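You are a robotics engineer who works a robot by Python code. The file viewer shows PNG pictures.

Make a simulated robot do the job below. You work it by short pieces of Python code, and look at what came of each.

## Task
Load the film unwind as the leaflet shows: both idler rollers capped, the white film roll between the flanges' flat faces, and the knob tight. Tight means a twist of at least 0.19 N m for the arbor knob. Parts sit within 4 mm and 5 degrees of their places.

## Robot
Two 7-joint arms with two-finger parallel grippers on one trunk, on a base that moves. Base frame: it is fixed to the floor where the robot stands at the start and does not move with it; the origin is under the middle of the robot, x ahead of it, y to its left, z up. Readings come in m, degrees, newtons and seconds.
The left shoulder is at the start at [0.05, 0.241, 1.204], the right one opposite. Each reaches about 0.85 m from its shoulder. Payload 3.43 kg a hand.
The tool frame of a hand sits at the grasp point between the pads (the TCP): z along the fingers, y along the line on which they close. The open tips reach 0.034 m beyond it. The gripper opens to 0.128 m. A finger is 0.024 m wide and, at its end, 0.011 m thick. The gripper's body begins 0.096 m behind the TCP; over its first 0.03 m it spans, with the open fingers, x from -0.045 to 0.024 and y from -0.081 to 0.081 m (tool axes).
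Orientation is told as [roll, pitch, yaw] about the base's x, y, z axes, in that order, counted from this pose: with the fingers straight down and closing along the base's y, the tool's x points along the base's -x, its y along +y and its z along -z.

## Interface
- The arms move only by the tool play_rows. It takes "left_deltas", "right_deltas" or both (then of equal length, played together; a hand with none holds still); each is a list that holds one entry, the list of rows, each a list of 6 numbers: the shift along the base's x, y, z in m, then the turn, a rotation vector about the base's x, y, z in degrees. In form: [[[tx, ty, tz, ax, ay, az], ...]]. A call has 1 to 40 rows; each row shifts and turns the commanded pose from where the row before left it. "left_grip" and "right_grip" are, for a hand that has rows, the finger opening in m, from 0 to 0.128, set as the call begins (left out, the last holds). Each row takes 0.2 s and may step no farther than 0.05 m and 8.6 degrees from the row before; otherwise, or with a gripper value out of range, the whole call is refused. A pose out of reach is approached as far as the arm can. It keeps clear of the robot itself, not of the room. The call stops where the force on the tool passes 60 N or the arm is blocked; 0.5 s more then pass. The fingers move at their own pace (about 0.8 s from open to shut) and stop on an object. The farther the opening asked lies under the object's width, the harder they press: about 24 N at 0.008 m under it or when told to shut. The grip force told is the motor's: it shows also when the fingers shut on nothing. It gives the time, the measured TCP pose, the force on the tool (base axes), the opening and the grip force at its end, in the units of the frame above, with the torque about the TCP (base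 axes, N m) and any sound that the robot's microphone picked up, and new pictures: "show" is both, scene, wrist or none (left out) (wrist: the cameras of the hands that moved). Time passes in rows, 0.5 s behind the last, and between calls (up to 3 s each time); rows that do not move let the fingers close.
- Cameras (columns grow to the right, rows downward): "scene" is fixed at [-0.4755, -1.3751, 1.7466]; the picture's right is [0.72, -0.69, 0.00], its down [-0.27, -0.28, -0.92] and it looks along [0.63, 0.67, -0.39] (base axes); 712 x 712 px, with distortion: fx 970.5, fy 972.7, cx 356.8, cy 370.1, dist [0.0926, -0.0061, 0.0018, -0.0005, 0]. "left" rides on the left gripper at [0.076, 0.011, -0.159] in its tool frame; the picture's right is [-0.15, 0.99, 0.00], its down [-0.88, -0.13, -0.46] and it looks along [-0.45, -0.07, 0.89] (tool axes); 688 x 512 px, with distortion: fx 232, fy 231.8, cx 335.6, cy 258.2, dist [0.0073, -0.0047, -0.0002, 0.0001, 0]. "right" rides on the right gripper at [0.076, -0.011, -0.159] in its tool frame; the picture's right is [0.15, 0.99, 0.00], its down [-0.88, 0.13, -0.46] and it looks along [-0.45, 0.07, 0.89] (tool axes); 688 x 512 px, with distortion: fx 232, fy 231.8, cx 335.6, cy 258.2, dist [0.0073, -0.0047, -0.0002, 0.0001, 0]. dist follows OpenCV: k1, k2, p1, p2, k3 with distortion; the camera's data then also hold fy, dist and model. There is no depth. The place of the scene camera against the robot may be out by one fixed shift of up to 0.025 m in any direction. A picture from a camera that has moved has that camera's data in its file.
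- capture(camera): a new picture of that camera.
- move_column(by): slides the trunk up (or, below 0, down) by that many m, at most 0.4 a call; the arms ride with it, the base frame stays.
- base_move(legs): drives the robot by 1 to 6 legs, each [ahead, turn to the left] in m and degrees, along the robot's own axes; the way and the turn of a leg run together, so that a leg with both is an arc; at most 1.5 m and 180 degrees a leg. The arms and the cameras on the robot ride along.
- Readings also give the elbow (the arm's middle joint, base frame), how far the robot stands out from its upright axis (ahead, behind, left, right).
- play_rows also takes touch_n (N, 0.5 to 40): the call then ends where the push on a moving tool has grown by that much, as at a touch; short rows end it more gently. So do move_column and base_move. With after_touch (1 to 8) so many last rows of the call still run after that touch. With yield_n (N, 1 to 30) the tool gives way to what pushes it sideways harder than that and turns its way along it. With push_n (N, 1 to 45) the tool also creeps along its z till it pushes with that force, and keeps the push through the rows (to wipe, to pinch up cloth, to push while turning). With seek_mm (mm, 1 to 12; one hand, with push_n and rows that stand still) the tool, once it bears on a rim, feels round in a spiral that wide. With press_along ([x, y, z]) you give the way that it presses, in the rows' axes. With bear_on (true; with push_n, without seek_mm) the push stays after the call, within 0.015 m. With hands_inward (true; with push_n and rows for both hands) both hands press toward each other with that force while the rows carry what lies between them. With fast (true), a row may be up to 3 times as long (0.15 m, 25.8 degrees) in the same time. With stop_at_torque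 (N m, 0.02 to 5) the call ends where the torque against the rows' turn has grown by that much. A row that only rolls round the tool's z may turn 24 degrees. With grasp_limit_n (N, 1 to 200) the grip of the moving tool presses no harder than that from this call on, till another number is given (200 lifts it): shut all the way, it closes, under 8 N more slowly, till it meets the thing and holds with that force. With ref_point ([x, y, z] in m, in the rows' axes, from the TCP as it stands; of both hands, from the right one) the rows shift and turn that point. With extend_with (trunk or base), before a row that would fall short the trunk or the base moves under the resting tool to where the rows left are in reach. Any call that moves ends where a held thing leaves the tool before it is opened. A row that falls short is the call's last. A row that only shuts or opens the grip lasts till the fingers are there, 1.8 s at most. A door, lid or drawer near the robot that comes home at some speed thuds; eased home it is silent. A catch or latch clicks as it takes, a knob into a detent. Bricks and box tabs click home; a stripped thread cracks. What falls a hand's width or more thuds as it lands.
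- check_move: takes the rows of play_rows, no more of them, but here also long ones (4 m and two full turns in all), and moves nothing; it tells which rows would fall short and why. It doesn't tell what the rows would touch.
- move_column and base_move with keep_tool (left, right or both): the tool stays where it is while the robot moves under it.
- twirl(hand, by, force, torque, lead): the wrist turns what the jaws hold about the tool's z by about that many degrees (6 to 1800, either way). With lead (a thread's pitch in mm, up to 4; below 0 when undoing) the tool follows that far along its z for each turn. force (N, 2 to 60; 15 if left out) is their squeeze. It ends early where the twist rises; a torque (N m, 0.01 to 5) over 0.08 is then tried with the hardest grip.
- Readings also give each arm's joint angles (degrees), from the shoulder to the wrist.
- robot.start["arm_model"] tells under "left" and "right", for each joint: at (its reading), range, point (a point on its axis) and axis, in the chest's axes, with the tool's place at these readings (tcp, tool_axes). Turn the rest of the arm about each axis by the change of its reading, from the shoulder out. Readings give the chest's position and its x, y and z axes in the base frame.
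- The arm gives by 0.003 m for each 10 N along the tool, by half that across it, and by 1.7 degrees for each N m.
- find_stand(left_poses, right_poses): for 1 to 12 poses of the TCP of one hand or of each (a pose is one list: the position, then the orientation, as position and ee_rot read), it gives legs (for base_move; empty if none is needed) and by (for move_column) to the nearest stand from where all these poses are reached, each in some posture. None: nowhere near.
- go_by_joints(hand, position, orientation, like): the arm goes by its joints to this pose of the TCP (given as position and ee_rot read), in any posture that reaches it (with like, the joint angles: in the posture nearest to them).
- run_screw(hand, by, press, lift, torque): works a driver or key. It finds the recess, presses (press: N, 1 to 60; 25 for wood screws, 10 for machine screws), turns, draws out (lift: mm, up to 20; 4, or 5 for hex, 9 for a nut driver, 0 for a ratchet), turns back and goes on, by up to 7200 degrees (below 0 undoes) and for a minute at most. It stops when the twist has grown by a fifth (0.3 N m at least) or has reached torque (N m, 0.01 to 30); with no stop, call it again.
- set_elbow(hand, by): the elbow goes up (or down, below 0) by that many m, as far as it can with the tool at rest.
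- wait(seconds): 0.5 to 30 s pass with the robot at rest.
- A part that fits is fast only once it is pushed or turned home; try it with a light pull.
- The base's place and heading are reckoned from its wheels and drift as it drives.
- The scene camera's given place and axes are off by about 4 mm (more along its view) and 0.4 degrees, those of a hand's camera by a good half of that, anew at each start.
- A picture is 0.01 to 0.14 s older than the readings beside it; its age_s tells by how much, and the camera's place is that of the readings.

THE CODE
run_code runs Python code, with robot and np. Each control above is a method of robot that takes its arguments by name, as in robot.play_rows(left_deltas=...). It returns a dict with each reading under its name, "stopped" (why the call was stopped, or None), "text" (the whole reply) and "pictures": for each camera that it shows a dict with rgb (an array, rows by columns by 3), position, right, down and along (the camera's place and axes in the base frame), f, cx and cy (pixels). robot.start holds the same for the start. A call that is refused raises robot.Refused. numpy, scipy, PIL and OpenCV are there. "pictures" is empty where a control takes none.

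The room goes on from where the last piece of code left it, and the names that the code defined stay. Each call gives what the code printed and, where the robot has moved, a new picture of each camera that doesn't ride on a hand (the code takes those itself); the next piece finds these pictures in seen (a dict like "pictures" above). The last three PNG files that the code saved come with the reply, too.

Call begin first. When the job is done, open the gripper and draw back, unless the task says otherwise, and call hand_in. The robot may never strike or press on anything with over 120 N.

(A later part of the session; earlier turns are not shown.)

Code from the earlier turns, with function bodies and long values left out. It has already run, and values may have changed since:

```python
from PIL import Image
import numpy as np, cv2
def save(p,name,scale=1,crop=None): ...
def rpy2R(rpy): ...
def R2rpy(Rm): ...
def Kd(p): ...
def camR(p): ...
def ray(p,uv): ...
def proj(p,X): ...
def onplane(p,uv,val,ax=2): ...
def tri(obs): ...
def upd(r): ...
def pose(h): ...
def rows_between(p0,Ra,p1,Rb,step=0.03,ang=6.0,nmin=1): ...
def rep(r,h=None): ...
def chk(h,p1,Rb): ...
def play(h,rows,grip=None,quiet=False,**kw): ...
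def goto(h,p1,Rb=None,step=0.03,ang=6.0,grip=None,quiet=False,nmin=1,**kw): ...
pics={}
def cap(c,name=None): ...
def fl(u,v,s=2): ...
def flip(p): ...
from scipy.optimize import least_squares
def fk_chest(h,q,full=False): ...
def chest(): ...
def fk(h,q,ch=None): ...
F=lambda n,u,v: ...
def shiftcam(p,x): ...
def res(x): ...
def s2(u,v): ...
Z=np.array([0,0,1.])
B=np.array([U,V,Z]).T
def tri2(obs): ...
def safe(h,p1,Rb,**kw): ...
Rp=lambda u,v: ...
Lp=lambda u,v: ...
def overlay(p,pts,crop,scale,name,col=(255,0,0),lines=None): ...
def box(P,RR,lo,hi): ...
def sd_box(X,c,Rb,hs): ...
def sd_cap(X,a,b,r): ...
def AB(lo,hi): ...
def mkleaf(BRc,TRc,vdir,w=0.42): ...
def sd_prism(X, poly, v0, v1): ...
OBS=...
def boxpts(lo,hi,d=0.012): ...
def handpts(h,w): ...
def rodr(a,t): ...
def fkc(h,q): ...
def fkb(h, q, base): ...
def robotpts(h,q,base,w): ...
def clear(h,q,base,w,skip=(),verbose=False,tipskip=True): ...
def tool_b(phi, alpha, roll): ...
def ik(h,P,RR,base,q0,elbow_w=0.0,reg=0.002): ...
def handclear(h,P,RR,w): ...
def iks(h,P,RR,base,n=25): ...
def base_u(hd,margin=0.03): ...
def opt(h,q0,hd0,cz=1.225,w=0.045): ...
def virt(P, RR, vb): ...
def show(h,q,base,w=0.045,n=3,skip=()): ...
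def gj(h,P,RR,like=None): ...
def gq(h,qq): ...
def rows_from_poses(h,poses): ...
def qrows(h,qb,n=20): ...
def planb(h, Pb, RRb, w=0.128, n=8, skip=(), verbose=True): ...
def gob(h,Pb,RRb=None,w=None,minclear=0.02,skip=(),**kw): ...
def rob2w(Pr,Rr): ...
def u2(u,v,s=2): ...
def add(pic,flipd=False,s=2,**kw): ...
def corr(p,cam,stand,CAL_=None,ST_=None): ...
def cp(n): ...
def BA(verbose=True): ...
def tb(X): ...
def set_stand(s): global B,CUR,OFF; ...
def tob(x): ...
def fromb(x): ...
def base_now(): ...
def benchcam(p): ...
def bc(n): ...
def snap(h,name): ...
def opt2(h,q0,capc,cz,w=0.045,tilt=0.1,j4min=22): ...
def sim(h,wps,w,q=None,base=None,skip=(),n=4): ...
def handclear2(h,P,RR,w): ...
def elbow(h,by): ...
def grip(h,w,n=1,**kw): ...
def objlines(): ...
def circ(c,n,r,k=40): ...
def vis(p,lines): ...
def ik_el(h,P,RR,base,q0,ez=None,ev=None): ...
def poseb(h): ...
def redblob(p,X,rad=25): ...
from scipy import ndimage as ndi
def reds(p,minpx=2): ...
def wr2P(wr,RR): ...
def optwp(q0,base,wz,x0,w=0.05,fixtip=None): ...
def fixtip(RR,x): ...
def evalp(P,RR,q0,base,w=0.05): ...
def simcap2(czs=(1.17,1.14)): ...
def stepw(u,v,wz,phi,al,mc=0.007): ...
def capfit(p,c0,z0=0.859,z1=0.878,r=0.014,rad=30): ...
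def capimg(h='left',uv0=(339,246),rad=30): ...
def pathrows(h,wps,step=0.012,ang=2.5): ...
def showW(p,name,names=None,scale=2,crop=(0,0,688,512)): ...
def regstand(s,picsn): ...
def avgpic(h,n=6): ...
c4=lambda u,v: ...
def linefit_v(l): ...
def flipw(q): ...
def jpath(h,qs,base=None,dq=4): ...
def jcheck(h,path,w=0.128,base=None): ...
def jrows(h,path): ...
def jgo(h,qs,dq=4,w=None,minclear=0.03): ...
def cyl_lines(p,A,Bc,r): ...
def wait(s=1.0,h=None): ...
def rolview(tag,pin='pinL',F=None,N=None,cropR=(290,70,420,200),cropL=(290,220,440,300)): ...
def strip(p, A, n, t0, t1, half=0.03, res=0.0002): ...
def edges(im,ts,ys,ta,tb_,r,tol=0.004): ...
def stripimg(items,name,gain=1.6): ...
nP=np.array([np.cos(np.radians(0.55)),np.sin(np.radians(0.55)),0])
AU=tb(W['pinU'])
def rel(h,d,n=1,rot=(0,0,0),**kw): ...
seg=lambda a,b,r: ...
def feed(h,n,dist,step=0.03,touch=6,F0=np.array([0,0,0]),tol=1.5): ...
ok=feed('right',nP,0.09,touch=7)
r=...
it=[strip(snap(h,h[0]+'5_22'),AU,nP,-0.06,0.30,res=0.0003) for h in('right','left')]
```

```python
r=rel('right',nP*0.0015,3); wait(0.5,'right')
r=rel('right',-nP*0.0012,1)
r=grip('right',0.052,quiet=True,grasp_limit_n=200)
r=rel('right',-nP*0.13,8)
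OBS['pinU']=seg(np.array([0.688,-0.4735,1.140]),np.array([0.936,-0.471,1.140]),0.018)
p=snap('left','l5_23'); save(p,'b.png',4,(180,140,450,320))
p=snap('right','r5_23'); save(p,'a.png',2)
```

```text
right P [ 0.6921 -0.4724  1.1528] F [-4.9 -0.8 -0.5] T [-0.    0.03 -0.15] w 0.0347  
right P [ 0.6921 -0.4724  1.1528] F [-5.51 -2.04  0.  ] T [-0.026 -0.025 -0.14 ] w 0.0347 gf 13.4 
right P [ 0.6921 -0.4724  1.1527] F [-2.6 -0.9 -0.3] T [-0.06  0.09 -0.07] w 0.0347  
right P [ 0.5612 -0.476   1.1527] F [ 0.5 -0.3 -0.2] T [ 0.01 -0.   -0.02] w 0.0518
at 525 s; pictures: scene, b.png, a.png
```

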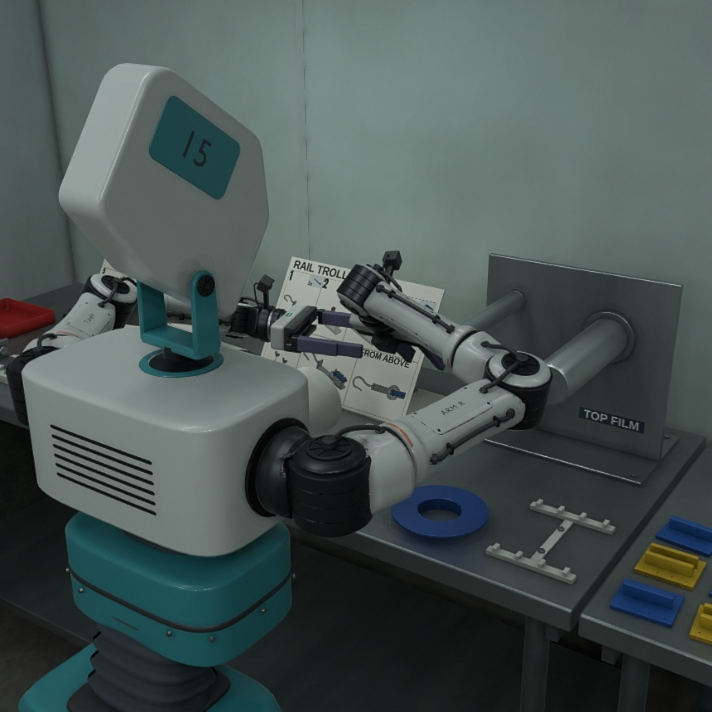

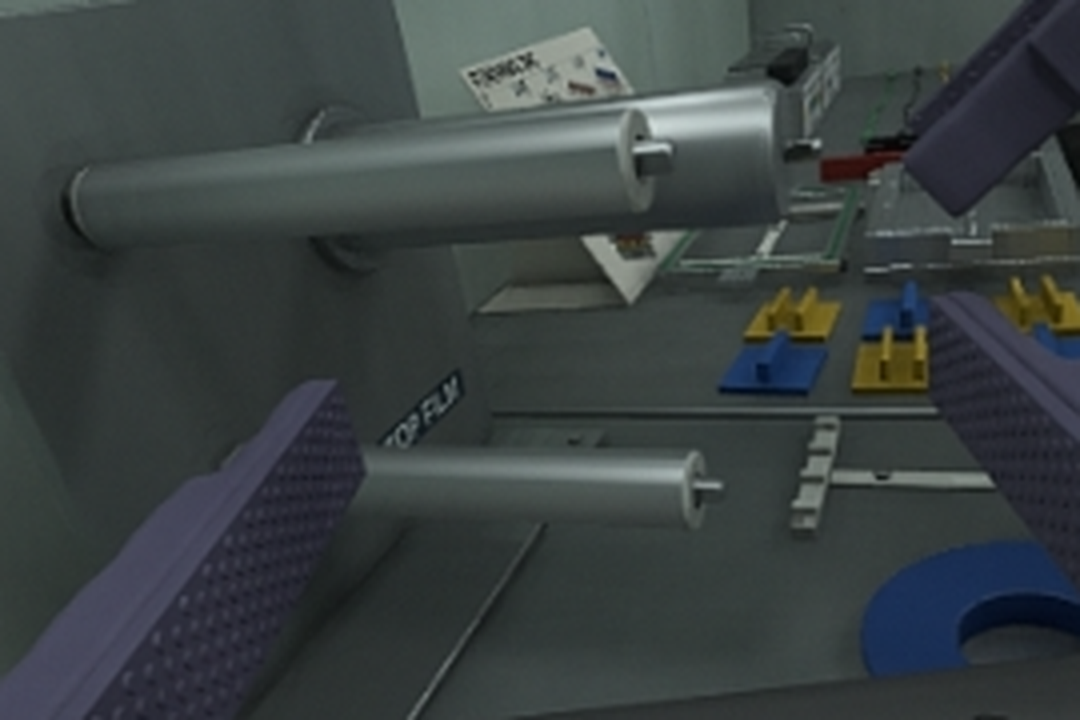

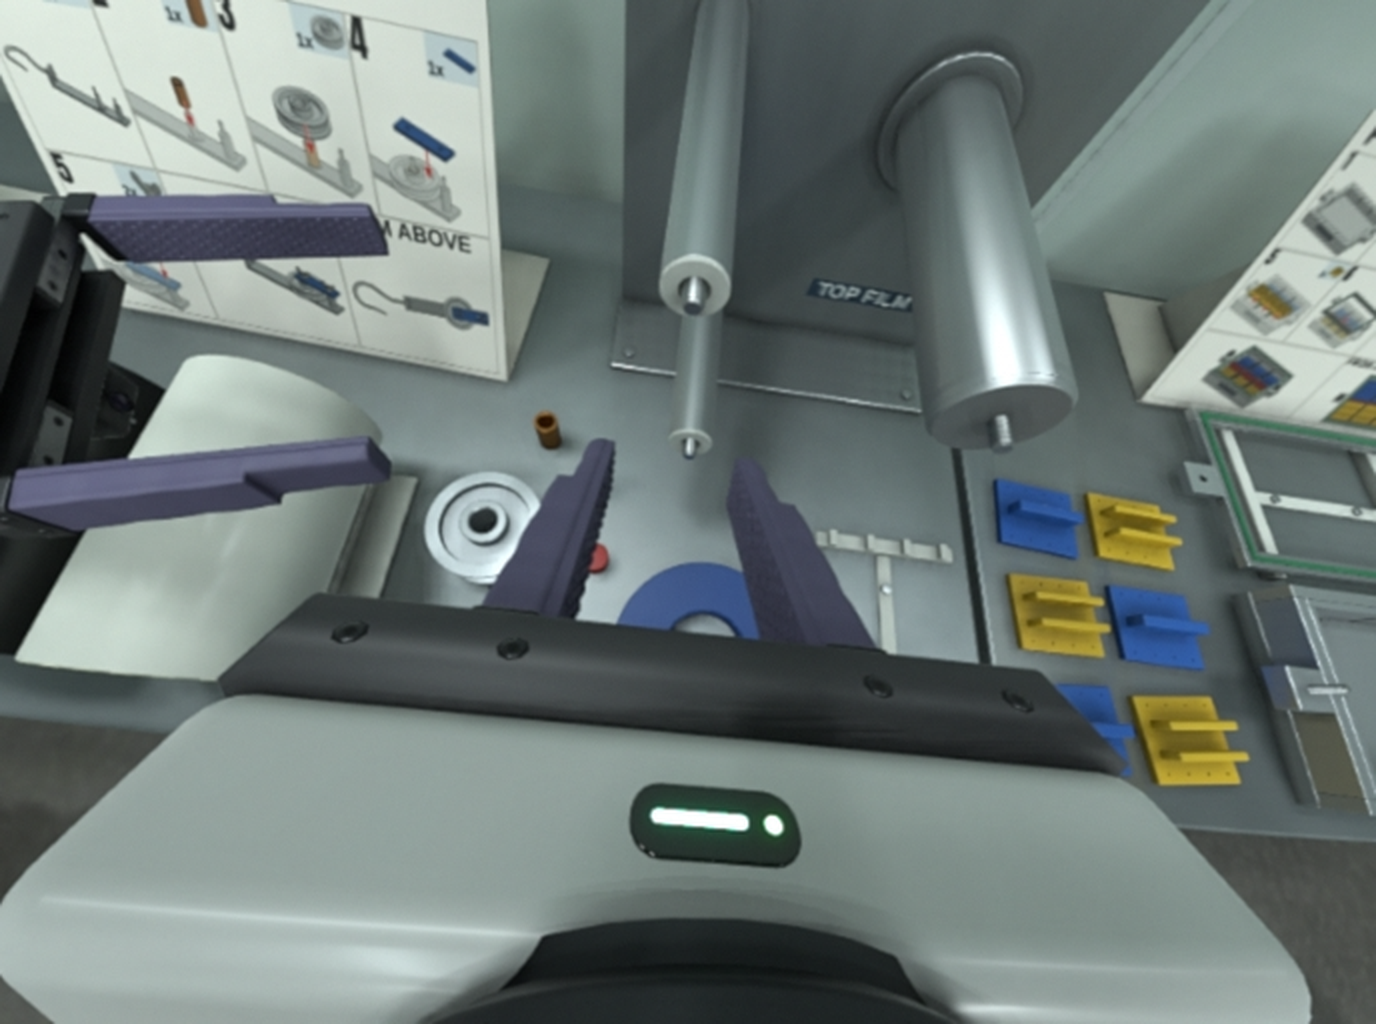

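```python
PL0,RL0=poseb('left')
r=gob('left',PL0+[-0.02,0.07,0.01],RL0,quiet=True)
Rc=tool_b(15,24,0); C0=np.array([0.608,-0.422,0.860])
def capgrip(C,RR,xt=-0.003,gap=0.0):
    # TCP such that the low finger corner is gap above the table and the cap axis crosses the tip line at xt
    tip=RR[:,2]*0.034; low=min((tip+RR[:,0]*s*0.012)[2] for s in(1,-1))
    P=np.array(C,float)-(tip+RR[:,0]*xt); P[2]=C[2]+gap-low; return P
Pc=capgrip(C0,Rc); print(Pc)
q=sim('right',[([0.55,-0.46,1.05],tool_b(8,36,0)),(Pc+[0,0,0.04],Rc),(Pc,Rc)],0.05)
```

```text
plan: worst (0.07, 'white', 'box', 0.12) err 0.0 0.0   [  97.   44. -125.   52.   29.   70. -111.] elb [ 0.2545 -0.0045  1.2357] [('black', 0.076, 'wrist'), ('white', 0.079, 'box'), ('pulley', 0.215, 'tip')]
   [  96.   44. -123.   52.   28.   69. -110.] elb [ 0.2527 -0.0022  1.2328] [('black', 0.075, 'wrist'), ('white', 0.078, 'box'), ('pulley', 0.214, 'tip')]
[ 0.5973 -0.4249  0.8959]
[ 0.55 -0.46  1.05] (0.085, 'pinU', 'tip') e 0.0   [  86.   17.  -81.   93.   53.  -84. -113.] elb [ 0.318  -0.7616  1.1991] [('pinL', 0.094, 'tip'), ('pinU', 0.131, 'finger'), ('pulley', 0.146, 'tip')]
[ 0.5973 -0.4249  0.9359] (0.03, 'pulley', 'tip') e 0.0   [  78.    3.  -83.   60.   60.  -72. -136.] elb [ 0.3213 -0.688   1.1577] [('pulley', 0.03, 'tip'), ('pinU', 0.063, 'cam'), ('pinL', 0.071, 'finger')]
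[ 0.5973 -0.4249  0.8959] (0.015, 'pulley', 'tip') e 0.0   [  75.    2.  -85.   58.   58.  -68. -136.] elb [ 0.3168 -0.683   1.1388] [('pulley', 0.015, 'tip'), ('knob', 0.061, 'finger'), ('pinL', 0.074, 'body')]
at 526 s; pictures: scene
```

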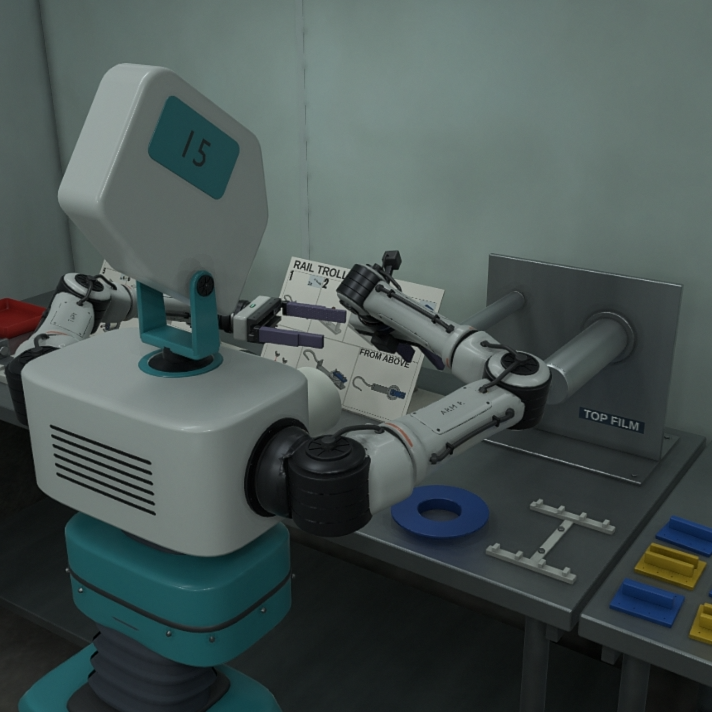

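```python
r=gob('right',[0.55,-0.46,1.05],tool_b(8,36,0),quiet=True,grip=0.042); assert not r['stopped']
r=gob('right',Pc+[0,0,0.035],Rc,quiet=True,step=0.02); assert not r['stopped']
wait(0.5,'right')
p=snap('right','r5_24')
overlay(p,[poseb('right')[0]],(280,180,400,300),8,'a.png',lines=[circ(C0+[0,0,0.019],[0,0,1],0.014),circ(C0,[0,0,1],0.014)])
```

```text
plan: worst (0.081, 'pinU', 'tip', 0.12) err 0.0 0.0   [  86.   17.  -81.   93.   53.  -84. -113.] elb [ 0.318  -0.7616  1.1992] [('pinL', 0.094, 'tip'), ('pinU', 0.131, 'finger'), ('pulley', 0.146, 'tip')]
   [  85.   17.  -81.   93.   53.  -84. -113.] elb [ 0.3181 -0.7605  1.1974] [('pinL', 0.094, 'tip'), ('pinU', 0.133, 'finger'), ('pulley', 0.144, 'tip')]
plan: worst (0.031, 'pulley', 'tip', 1.0) err 0.0 0.0   [  78.    3.  -83.   60.   60.  -71. -136.] elb [ 0.3207 -0.6875  1.1554] [('pulley', 0.031, 'tip'), ('pinU', 0.064, 'cam'), ('pinL', 0.075, 'finger')]
   [  78.    3.  -82.   60.   60.  -72. -136.] elb [ 0.3208 -0.6878  1.1559] [('pulley', 0.032, 'tip'), ('pinU', 0.063, 'cam'), ('pinL', 0.076, 'finger')]
right P [ 0.5955 -0.424   0.9342] F [-0.14  0.11  0.19] T [-0.014 -0.018  0.01 ] w 0.0416 gf 0.1 
at 529 s; pictures: scene, a.png
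```

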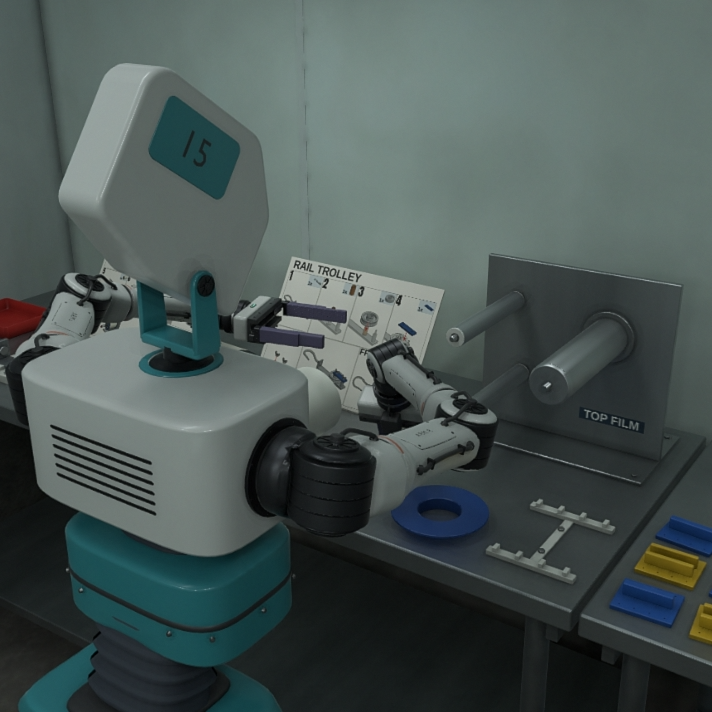

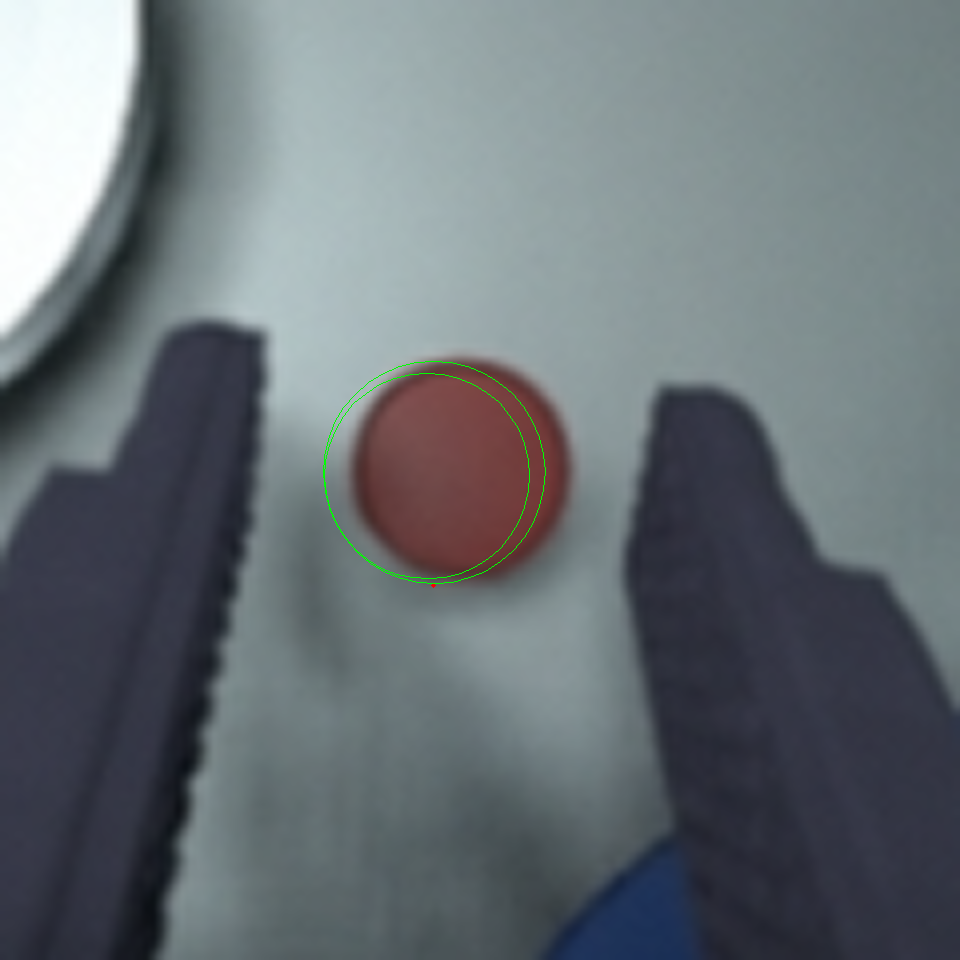

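```python
c,_,_=capfit(p,C0,z0=0.860,z1=0.879); print(c)
C1=np.array([c[0],c[1],0.860]); Pc=capgrip(C1,Rc); P,RR=poseb('right'); print(Pc,P)
r=rel('right',[Pc[0]-P[0],Pc[1]-P[1],-0.022],6)
p=snap('right','r5_25'); c,_,_=capfit(p,C1,z0=0.860,z1=0.879); P,RR=poseb('right'); Pc=capgrip([c[0],c[1],0.86],RR); print(c,Pc,P)
r=rel('right',[Pc[0]-P[0],Pc[1]-P[1],-0.008],4,touch_n=3)
if not r['stopped']: r=rel('right',[0,0,-0.015],20,touch_n=2)
wait(0.5,'right')
p=snap('right','r5_26'); overlay(p,[poseb('right')[0]],(280,180,400,300),8,'a.png')
```

```text
[ 0.6097 -0.4252]
[ 0.599  -0.4281  0.8959] [ 0.5955 -0.424   0.9342]
right P [ 0.5995 -0.4278  0.9102] F [ 0.1 -0.   0.3] T [ 0.    0.   -0.02] w 0.0416  
[ 0.6091 -0.4256] [ 0.5985 -0.4287  0.8959] [ 0.5995 -0.4278  0.9102]
right P [ 0.5982 -0.4298  0.9039] F [-0.5  0.2  0.8] T [-0.   -0.02  0.  ] w 0.0416  
right p [0.6702, -0.2974, 0.8961] rot [-0.4, 23.9, -153.7] F [-0.6, -0.5, 0.5] T [0.0, 0.01, 0.0] w 0.0416 gf 0.0 J [74.4, 2.8, -83.8, 57.5, 58.1, -67.7, -137.2]
STOPPED stopped in row 12 (right hand): the force on the tool changed by as much as was asked; the commanded pose now lies on the row's line, as far along as the tool got
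  | right joints allow a turn about the tool's z of: [310.0, -40.0] | stops so far: 1 | stopped in row 12 (right hand): the force on the tool changed by as much as was asked; the commanded pose now lies on the row's line, as far along as the tool got
right P [ 0.5983 -0.4284  0.8961] F [-0.7 -0.4  0.5] T [0.   0.01 0.  ] w 0.0416  stopped in row 12 (right hand): the force on the tool changed by as much as was asked; the commanded pose now lies on the row's line, as far along as the tool got
right P [ 0.5983 -0.4284  0.8961] F [-0.31 -0.63 -0.09] T [ 0.012  0.008 -0.04 ] w 0.0415 gf 0.0
at 535 s; pictures: scene, a.png
```

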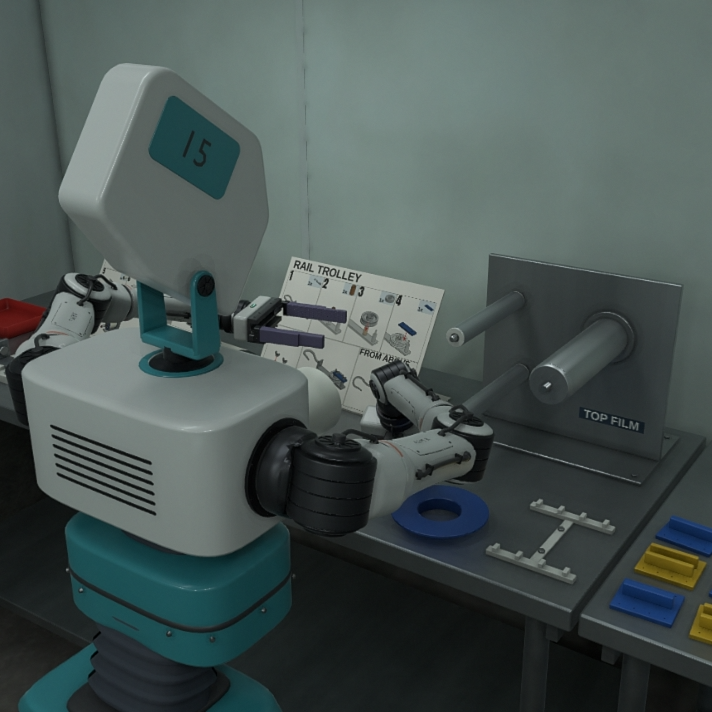

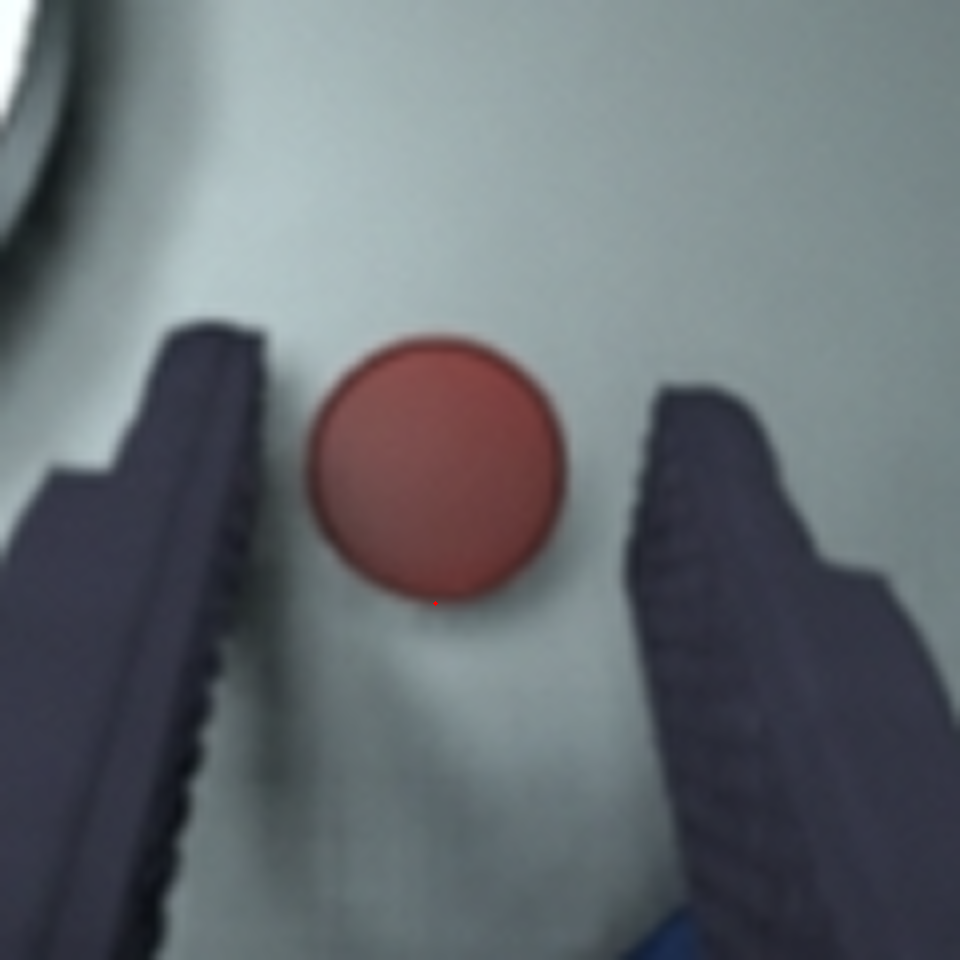

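```python
TC={'left':[],'right':[]}
def logtc(h,p):
    P,RR=pose(h); M=camR(p); TC[h].append((RR.T@(np.array(p['position'])-P),M@RR))
def redc(p,uv0=(335,239),rad=28):
    im=p['rgb'].astype(float); m=((im[...,0]-im[...,1])>0.2*im[...,0])&(im[...,0]>18)
    yy,xx=np.mgrid[:m.shape[0],:m.shape[1]]; m&=(np.hypot(xx-uv0[0],yy-uv0[1])<rad); m=ndi.binary_fill_holes(m)
    return (round(float(xx[m].mean()),2),round(float(yy[m].mean()),2),int(m.sum())) if m.sum() else None
logtc('right',pics['r5_26']); print(redc(pics['r5_26']))
r=rel('right',[0,0.001,0.0005],1)
r=grip('right',0.0,quiet=True,grasp_limit_n=12); wait(0.5,'right'); p=cap('right','r5_27'); logtc('right',p); print(redc(p))
Pcg,Rcg=poseb('right')
r=rel('right',[0,0,0.006],3); p=cap('right'); logtc('right',p); print(redc(p))
wait(4,'right'); p=cap('right','r5_28'); print(redc(p))
im=np.hstack([pics[k]['rgb'][190:290,290:390] for k in('r5_27','r5_28')]); save(im,'a.png',7)
for a,b in TC['right']: print(a,b[2],b[0])
```

```text
(334.17, 238.21, 820)
right P [ 0.5979 -0.4279  0.8961] F [-0.6  0.1 -0.5] T [ 0.02 -0.02 -0.01] w 0.0415  
right P [ 0.5983 -0.4271  0.8963] F [-0.09 -0.38  0.05] T [-0.008  0.012 -0.03 ] w 0.0271 gf 10.9 
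(336.43, 239.06, 857)
right P [ 0.5998 -0.4279  0.9025] F [-0.9 -0.5 -0.9] T [-0.03  0.01  0.02] w 0.0271  
(336.46, 239.12, 865)
right P [ 0.5998 -0.4278  0.9026] F [-0.09  0.02 -0.17] T [-0.027  0.016 -0.01 ] w 0.0271 gf 10.7 
(336.38, 239.13, 863)
[ 0.0781 -0.0118 -0.1577] [-0.4511  0.0661  0.89  ] [ 0.1434  0.9897 -0.0008]
[ 0.0773 -0.0118 -0.1587] [-0.4513  0.0635  0.8901] [0.1459 0.9893 0.0034]
[ 0.0767 -0.0123 -0.1595] [-0.4515  0.0643  0.8899] [0.1461 0.9893 0.0027]
at 543 s; pictures: scene, a.png
```

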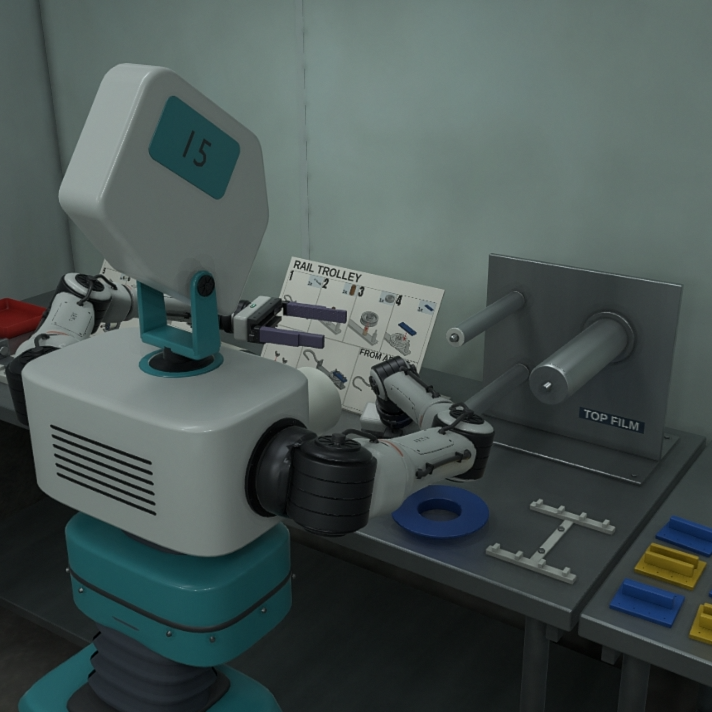

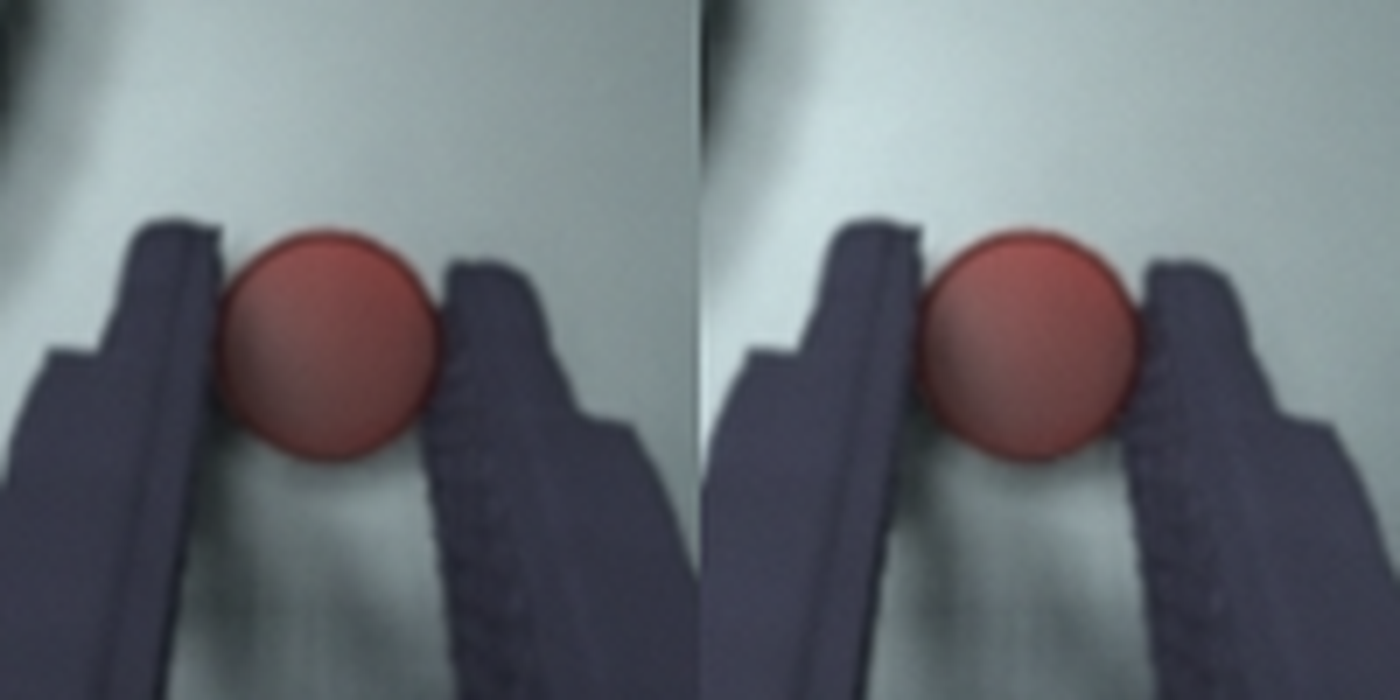

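```python
Rc=tool_b(15,24,0)
capO=Rc.T@(np.array([0.6093,-0.4245,0.860])-np.array([0.5983,-0.4274,0.8962])); capD=Rc.T@np.array([0,0,-1.]); print(capO,capD)
Rk=tool_b(0.55,114,0); AU=np.array([0.6705,-0.4738,1.1400])
Pk=AU-nP*0.015-Rk@capO; print(Pk,Rk@capD)
wps=[([0.595,-0.43,0.93],tool_b(12,28,0)),([0.595,-0.44,0.98],tool_b(6,50,0)),([0.595,-0.46,1.06],tool_b(0,85,0)),(Pk-nP*0.02,Rk),(Pk,Rk)]
q=sim('right',wps,0.027)
```

```text
[-0.0043  0.      0.0377] [-0.4067  0.      0.9135]
[ 0.6193 -0.4742  1.1286] [ 1.      0.0096 -0.    ]
[ 0.595 -0.43   0.93 ] (0.032, 'pulley', 'tip') e 0.0   [  76.    6.  -84.   67.   54.  -71. -128.] elb [ 0.319  -0.7024  1.1483] [('pulley', 0.042, 'tip'), ('pinU', 0.071, 'cam'), ('pinL', 0.083, 'finger')]
[ 0.595 -0.44   0.98 ] (0.051, 'pulley', 'tip') e 0.0   [  75.   13.  -87.   88.   28.  -72. -104.] elb [ 0.3131 -0.7415  1.1422] [('pinL', 0.053, 'tip'), ('pulley', 0.079, 'tip'), ('knob', 0.123, 'finger')]
[ 0.595 -0.46   1.06 ] (0.046, 'pinL', 'tip') e 0.0   [ 73.  15. -95.  97. -14. -83. -83.] elb [ 0.3065 -0.7522  1.1269] [('pinL', 0.065, 'tip'), ('pinU', 0.074, 'tip'), ('knob', 0.156, 'body')]
[ 0.5993 -0.4744  1.1286] (0.037, 'pinU', 'tip') e 0.0   [  74.   15. -104.   89.  -43.  -86.  -69.] elb [ 0.3073 -0.7511  1.1284] [('pinU', 0.037, 'tip'), ('table', 0.125, 'wrist'), ('pinL', 0.133, 'tip')]
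[ 0.6193 -0.4742  1.1286] (0.018, 'pinU', 'tip') e 0.0   [  74.   14. -103.   84.  -42.  -83.  -67.] elb [ 0.3091 -0.7445  1.1301] [('pinU', 0.018, 'tip'), ('table', 0.123, 'wrist'), ('pinL', 0.124, 'finger')]
at 543 s; pictures: none, as the robot has not moved
```

```python
c0=redc(cap('right'))
for P_,R_ in wps[:4]:
    r=gob('right',P_,R_,quiet=True,step=0.008,ang=3.0,minclear=0.015); assert not r['stopped']
    p=cap('right'); logtc('right',p); c=redc(p); print(c,r['right_gripper_width'])
    assert c and abs(c[0]-c0[0])<2 and abs(c[1]-c0[1])<2
r=gob('left',PL0+[0.02,0,-0.0],RL0,quiet=True)
p=snap('right','r5_29'); save(p,'a.png',8,(280,180,400,300))
p=snap('left','l5_29'); save(p,'b.png',4,(220,120,500,300))
```

```text
plan: worst (0.03, 'pulley', 'tip', 0.12) err 0.0 0.0   [  76.    6.  -84.   67.   54.  -71. -128.] elb [ 0.319  -0.7024  1.1484] [('pulley', 0.042, 'tip'), ('pinU', 0.071, 'cam'), ('pinL', 0.083, 'finger')]
   [  76.    6.  -84.   67.   54.  -70. -128.] elb [ 0.3186 -0.7034  1.147 ] [('pulley', 0.041, 'tip'), ('pinU', 0.072, 'cam'), ('pinL', 0.084, 'finger')]
(336.72, 239.39, 871) 0.0271
plan: worst (0.045, 'pulley', 'tip', 0.12) err 0.0 0.0   [  75.   13.  -87.   88.   28.  -72. -104.] elb [ 0.3132 -0.7415  1.1428] [('pinL', 0.053, 'tip'), ('pulley', 0.079, 'tip'), ('knob', 0.123, 'finger')]
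   [  76.   13.  -87.   88.   29.  -73. -103.] elb [ 0.3141 -0.7409  1.1457] [('pinL', 0.055, 'tip'), ('pulley', 0.079, 'tip'), ('knob', 0.124, 'finger')]
(336.77, 238.54, 851) 0.0271
plan: worst (0.047, 'pinL', 'tip', 0.25) err 0.0 0.0   [ 73.  15. -96.  97. -13. -83. -82.] elb [ 0.3077 -0.7519  1.1302] [('pinL', 0.065, 'tip'), ('pinU', 0.074, 'tip'), ('knob', 0.156, 'body')]
   [ 74.  15. -97.  96. -13. -82. -81.] elb [ 0.3087 -0.7512  1.1328] [('pinL', 0.063, 'tip'), ('pinU', 0.074, 'tip'), ('knob', 0.155, 'body')]
(336.52, 238.39, 902) 0.0271
plan: worst (0.037, 'pinU', 'tip', 1.0) err 0.0 0.0   [  75.   15. -105.   89.  -42.  -87.  -68.] elb [ 0.3092 -0.7498  1.1335] [('pinU', 0.037, 'tip'), ('table', 0.125, 'wrist'), ('pinL', 0.133, 'tip')]
   [  74.   15. -104.   89.  -43.  -87.  -69.] elb [ 0.3077 -0.7512  1.1295] [('pinU', 0.037, 'tip'), ('table', 0.123, 'wrist'), ('pinL', 0.133, 'tip')]
(336.65, 238.69, 847) 0.0271
plan: worst (0.069, 'white', 'box', 1.0) err 0.0 0.0   [  92.   32. -121.   42.   30.   67. -109.] elb [ 0.2917 -0.0577  1.2166] [('white', 0.069, 'box'), ('black', 0.087, 'wrist'), ('pinU', 0.137, 'tip')]
   [  91.   32. -119.   42.   28.   66. -109.] elb [ 0.2905 -0.0557  1.215 ] [('white', 0.07, 'box'), ('black', 0.088, 'wrist'), ('pinU', 0.136, 'tip')]
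at 553 s; pictures: scene, a.png, b.png
```

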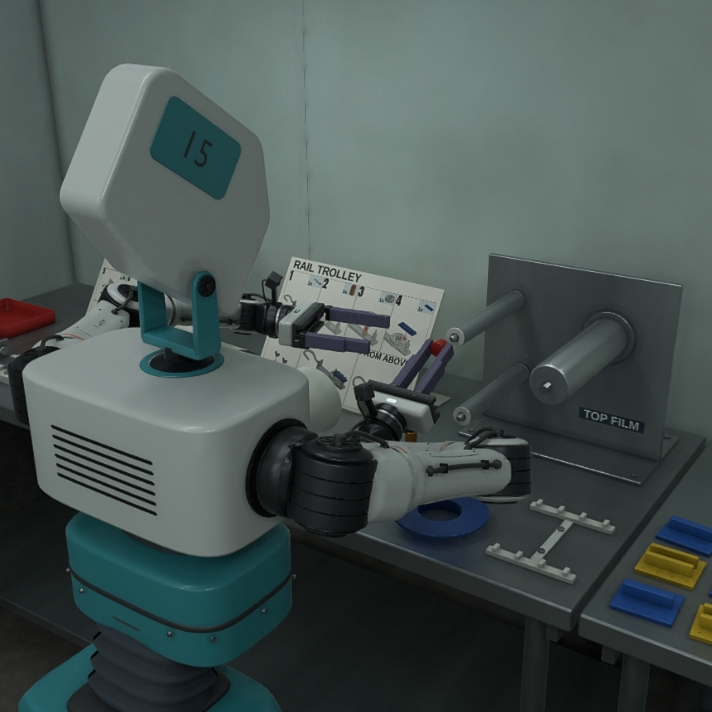

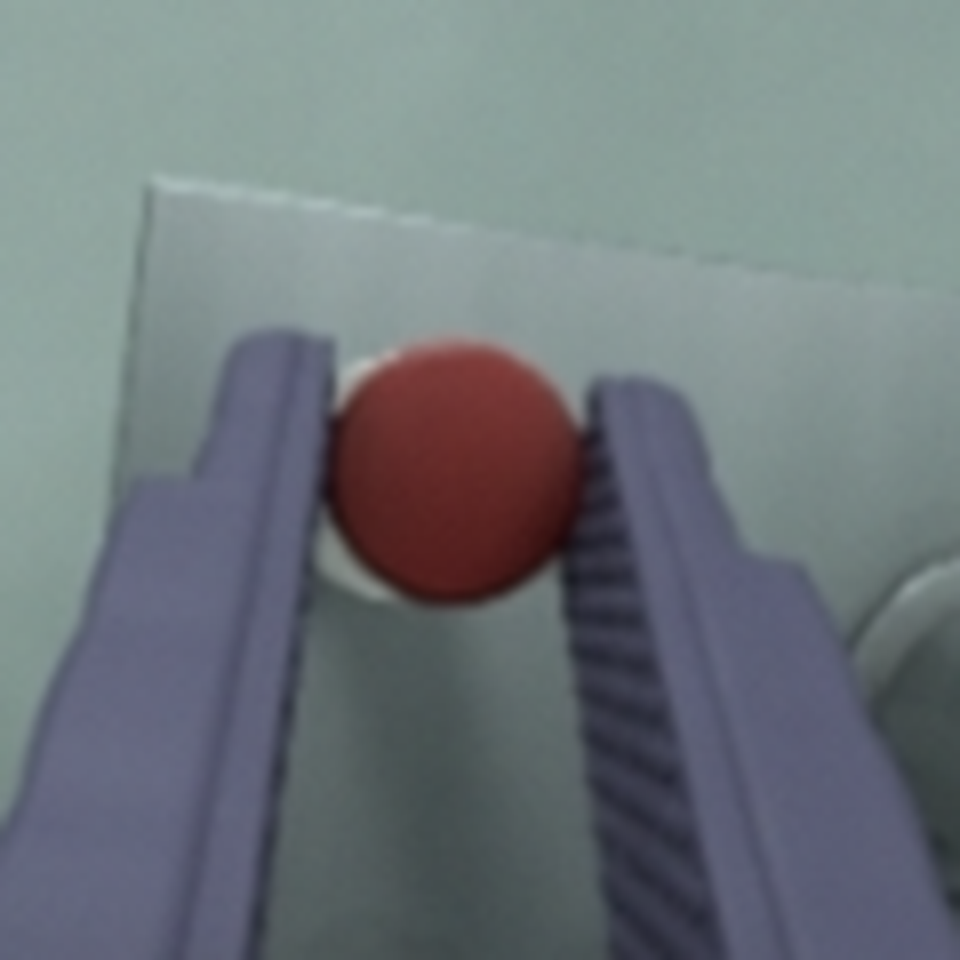

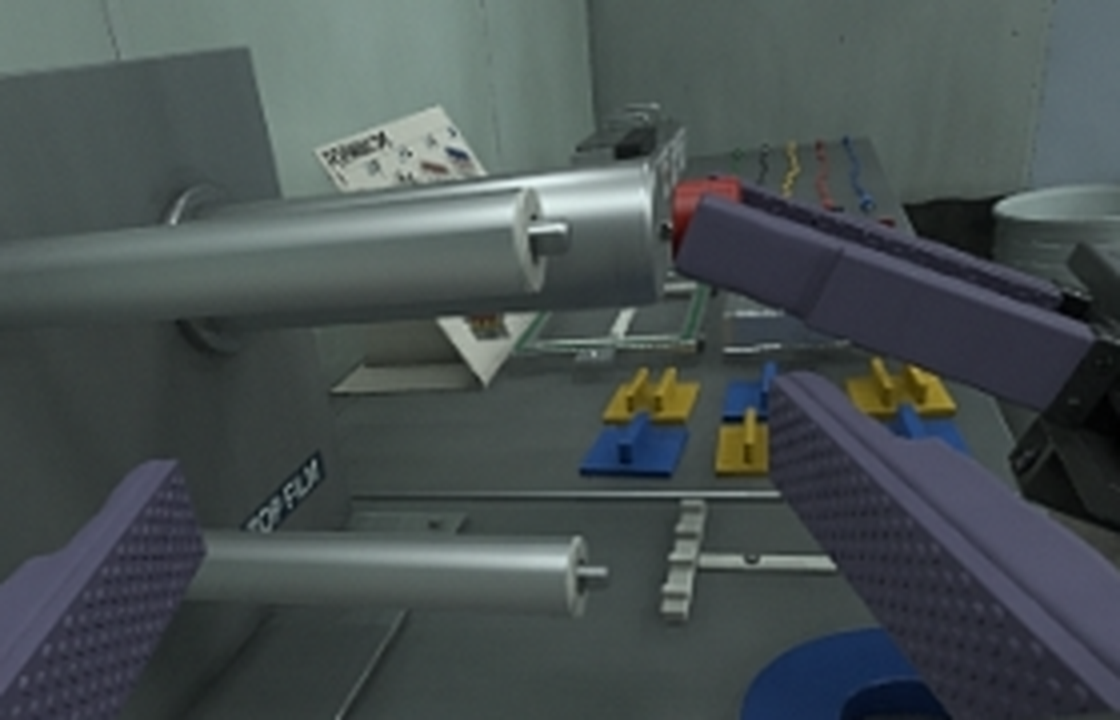

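```python
def polar(p,c,n,r0,r1,res=0.0001,na=360):
    n=np.array(n,float)/np.linalg.norm(n); a=np.cross(Z,n) if abs(n[2])<0.9 else np.array([1.,0,0]); a=a-n*(a@n); a/=np.linalg.norm(a); b=np.cross(n,a)
    th=np.radians(np.arange(na)*360/na); rs=np.arange(r0,r1,res)
    X=np.array(c)+rs[:,None,None]*(np.cos(th)[None,:,None]*a+np.sin(th)[None,:,None]*b)
    uv=proj(p,X.reshape(-1,3)).reshape(len(rs),na,2).astype(np.float32)
    return cv2.remap(p['rgb'].astype(np.float32),uv[...,0],uv[...,1],cv2.INTER_CUBIC),rs,th,a,b
def fitcirc(p,c,n,r,angs=None,sign=0,chan=None,tol=0.003,freer=False,it=3,sm=3):
    c=np.array(c,float)
    for k in range(it):
        im,rs,th,a,b=polar(p,c,n,r-tol,r+tol); g=im@np.array(chan if chan is not None else [1/3]*3,np.float32)
        g=ndi.gaussian_filter1d(ndi.gaussian_filter1d(g,sm,axis=1,mode='wrap'),2,axis=0,order=1,mode='nearest'); g=np.abs(g) if sign==0 else sign*g
        m=np.ones(len(th),bool) if angs is None else np.any([((np.degrees(th)-lo)%360)<=(hi-lo) for lo,hi in angs],axis=0)
        e=rs[np.argmax(g,0)][m]-r; A=np.c_[np.cos(th[m]),np.sin(th[m])]
        if freer: A=np.c_[A,np.ones(m.sum())]
        s=least_squares(lambda x:(A@x-e)*3000,np.zeros(A.shape[1]),loss='soft_l1',x_scale=0.001)
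        c=c+s.x[0]*a+s.x[1]*b
        if freer: r+=s.x[2]
        tol=max(0.0012,tol*0.6)
    return c,r,float(np.std(A@s.x-e))
def faceimg(p,c,n,half=0.025,res=0.00006,circs=()):
    n=np.array(n,float); a=np.cross(Z,n); a/=np.linalg.norm(a); b=np.cross(n,a); t=np.arange(half,-half,-res)
    X=np.array(c)+t[None,:,None]*a+t[:,None,None]*b
    uv=proj(p,X.reshape(-1,3)).reshape(len(t),len(t),2).astype(np.float32); im=cv2.remap(p['rgb'],uv[...,0],uv[...,1],cv2.INTER_CUBIC).copy()
    o=np.array(p['position'])
    for cc,rr in circs:
        L=circ(cc,n,rr,72); L=o+(L-o)*(((np.array(c)-o)@n)/((L-o)@n))[:,None]
        for x in L: cv2.circle(im,(int(round((half-(x-c)@a)/res)),int(round((half-(x-c)@b)/res))),1,(0,255,0),-1)
    return im
r=rel('right',nP*0.024,8); wait(0.5,'right')
p=snap('right','r5_30'); pl=snap('left','l5_30'); P,RR=poseb('right')
cc=P+RR@(capO-capD*0.018); cc,rc,e=fitcirc(p,cc,nP,0.014,sign=-1,chan=[1,-1,0],freer=True); print('cap closed end',cc,rc,e)
im=faceimg(p,AU+nP*0.0125,nP,circs=[(cc,rc),(AU+nP*0.0125,0.018)]); Image.fromarray(im).save('a.png')
stripimg([strip(pl,AU,nP,-0.06,0.06,res=0.0001),strip(snap('scene','s5_30'),AU,nP,-0.06,0.06,res=0.0001)],'b.png',gain=1.3)
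```

```text
right P [ 0.6233 -0.476   1.1281] F [-0.4  0.3 -0.9] T [-0.01 -0.03  0.03] w 0.0271  
right P [ 0.6235 -0.4762  1.1281] F [ 0.02  0.61 -0.22] T [-0.004  0.031  0.   ] w 0.0271 gf 10.6 
cap closed end [ 0.6416 -0.4765  1.1384] 0.013693508957983809 0.000230222349373712
at 555 s; pictures: scene, a.png, b.png
```

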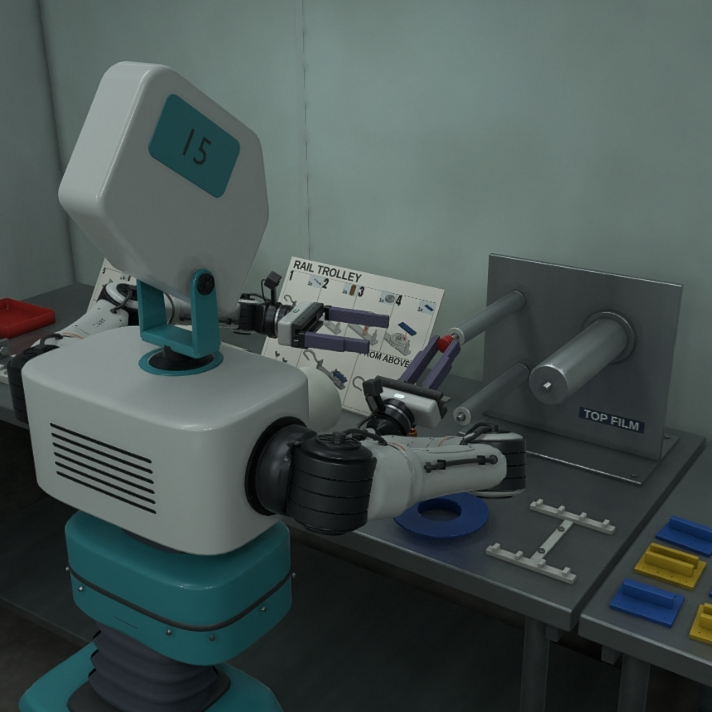

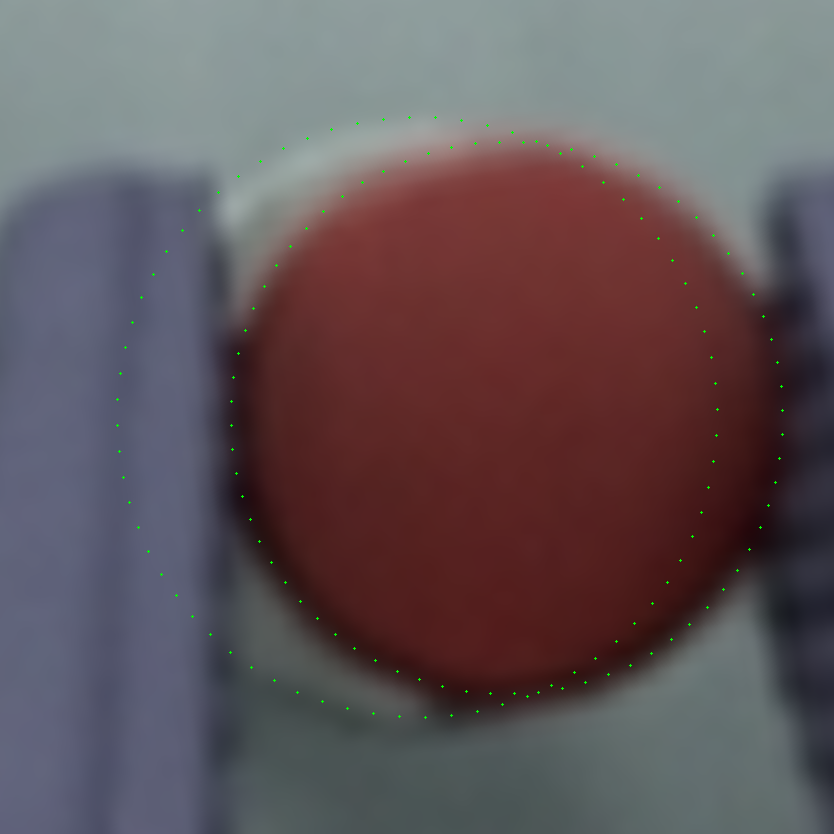

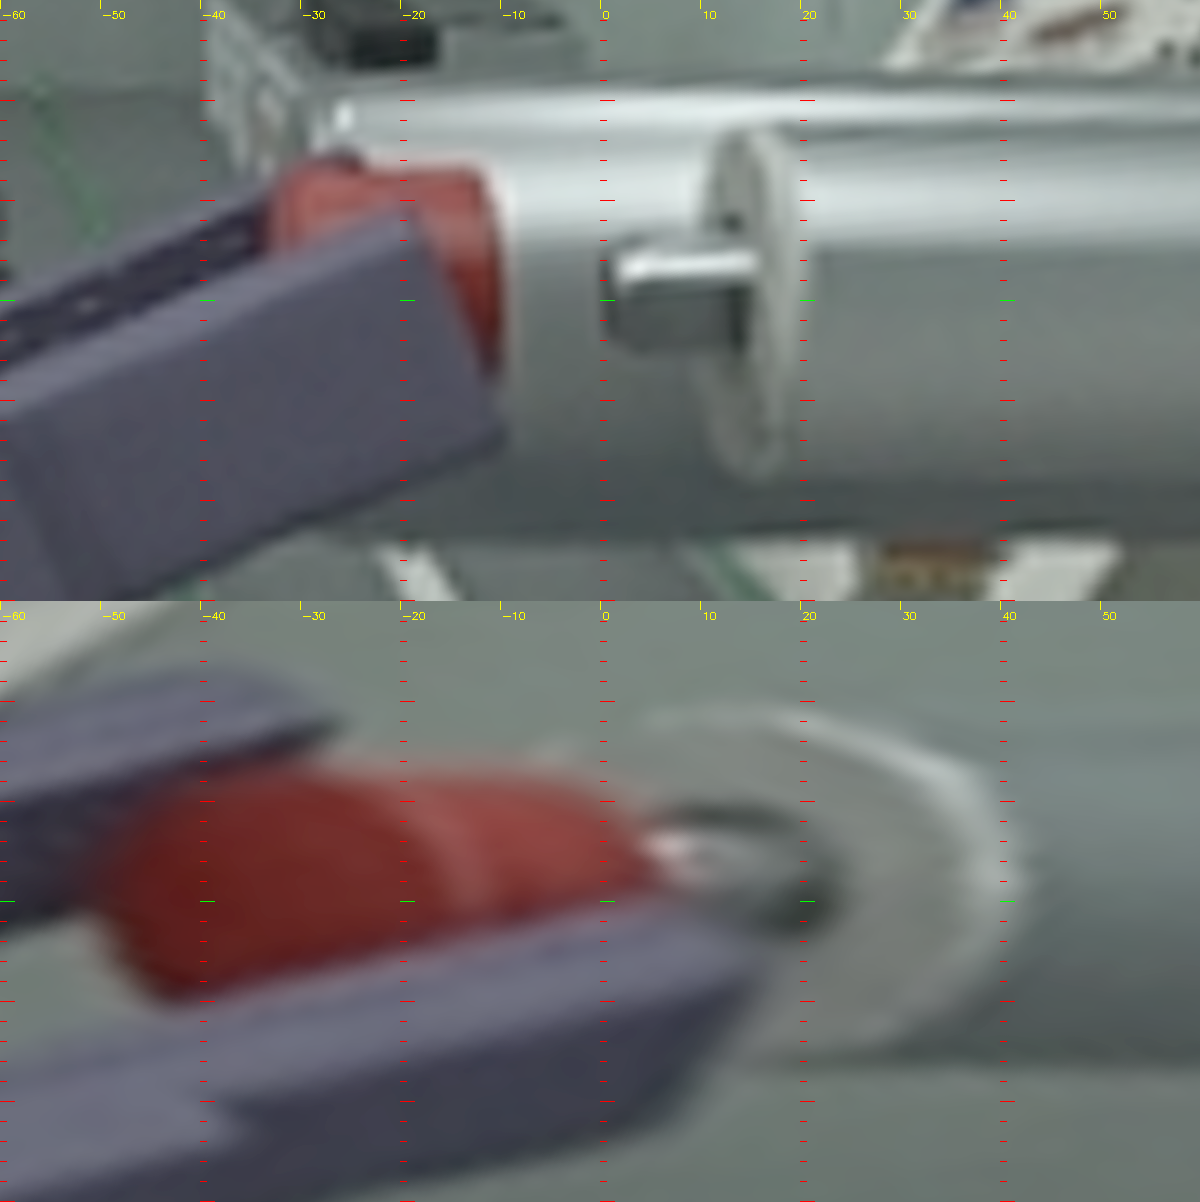

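```python
def capview(tag,A):
    p=snap('right','r'+tag); pl=snap('left','l'+tag); P,RR=poseb('right')
    cc=P+RR@(capO-capD*0.018); cc,rc,e=fitcirc(p,cc,nP,0.014,sign=-1,chan=[1,-1,0],freer=True); d=cc-A; print('cap closed end',cc,round(rc,4),'off axis',np.round((d-nP*(d@nP))*1000,1),'along',round(d@nP*1000,1))
    im=faceimg(p,A+nP*0.0125,nP,circs=[(cc,rc),(A+nP*0.0125,0.018)]); Image.fromarray(im).save('a.png')
    stripimg([strip(pl,A,nP,-0.06,0.06,res=0.0001),strip(snap('scene','s'+tag),A,nP,-0.06,0.06,res=0.0001)],'b.png',gain=1.3)
r=rel('right',[0.006,0.0025,0.0018],3); wait(0.5,'right')
capview('5_31',AU)
```

```text
right P [ 0.6298 -0.4743  1.1295] F [-0.8  0.5 -0.4] T [-0.05  0.02  0.03] w 0.0271  
right P [ 0.6295 -0.4739  1.1293] F [-0.24 -0.17 -0.25] T [-0.01   0.002  0.01 ] w 0.0271 gf 10.7 
cap closed end [ 0.6477 -0.4746  1.1408] 0.0137 off axis [ 0.  -0.6  0.8] along -22.8
at 557 s; pictures: scene, a.png, b.png
```

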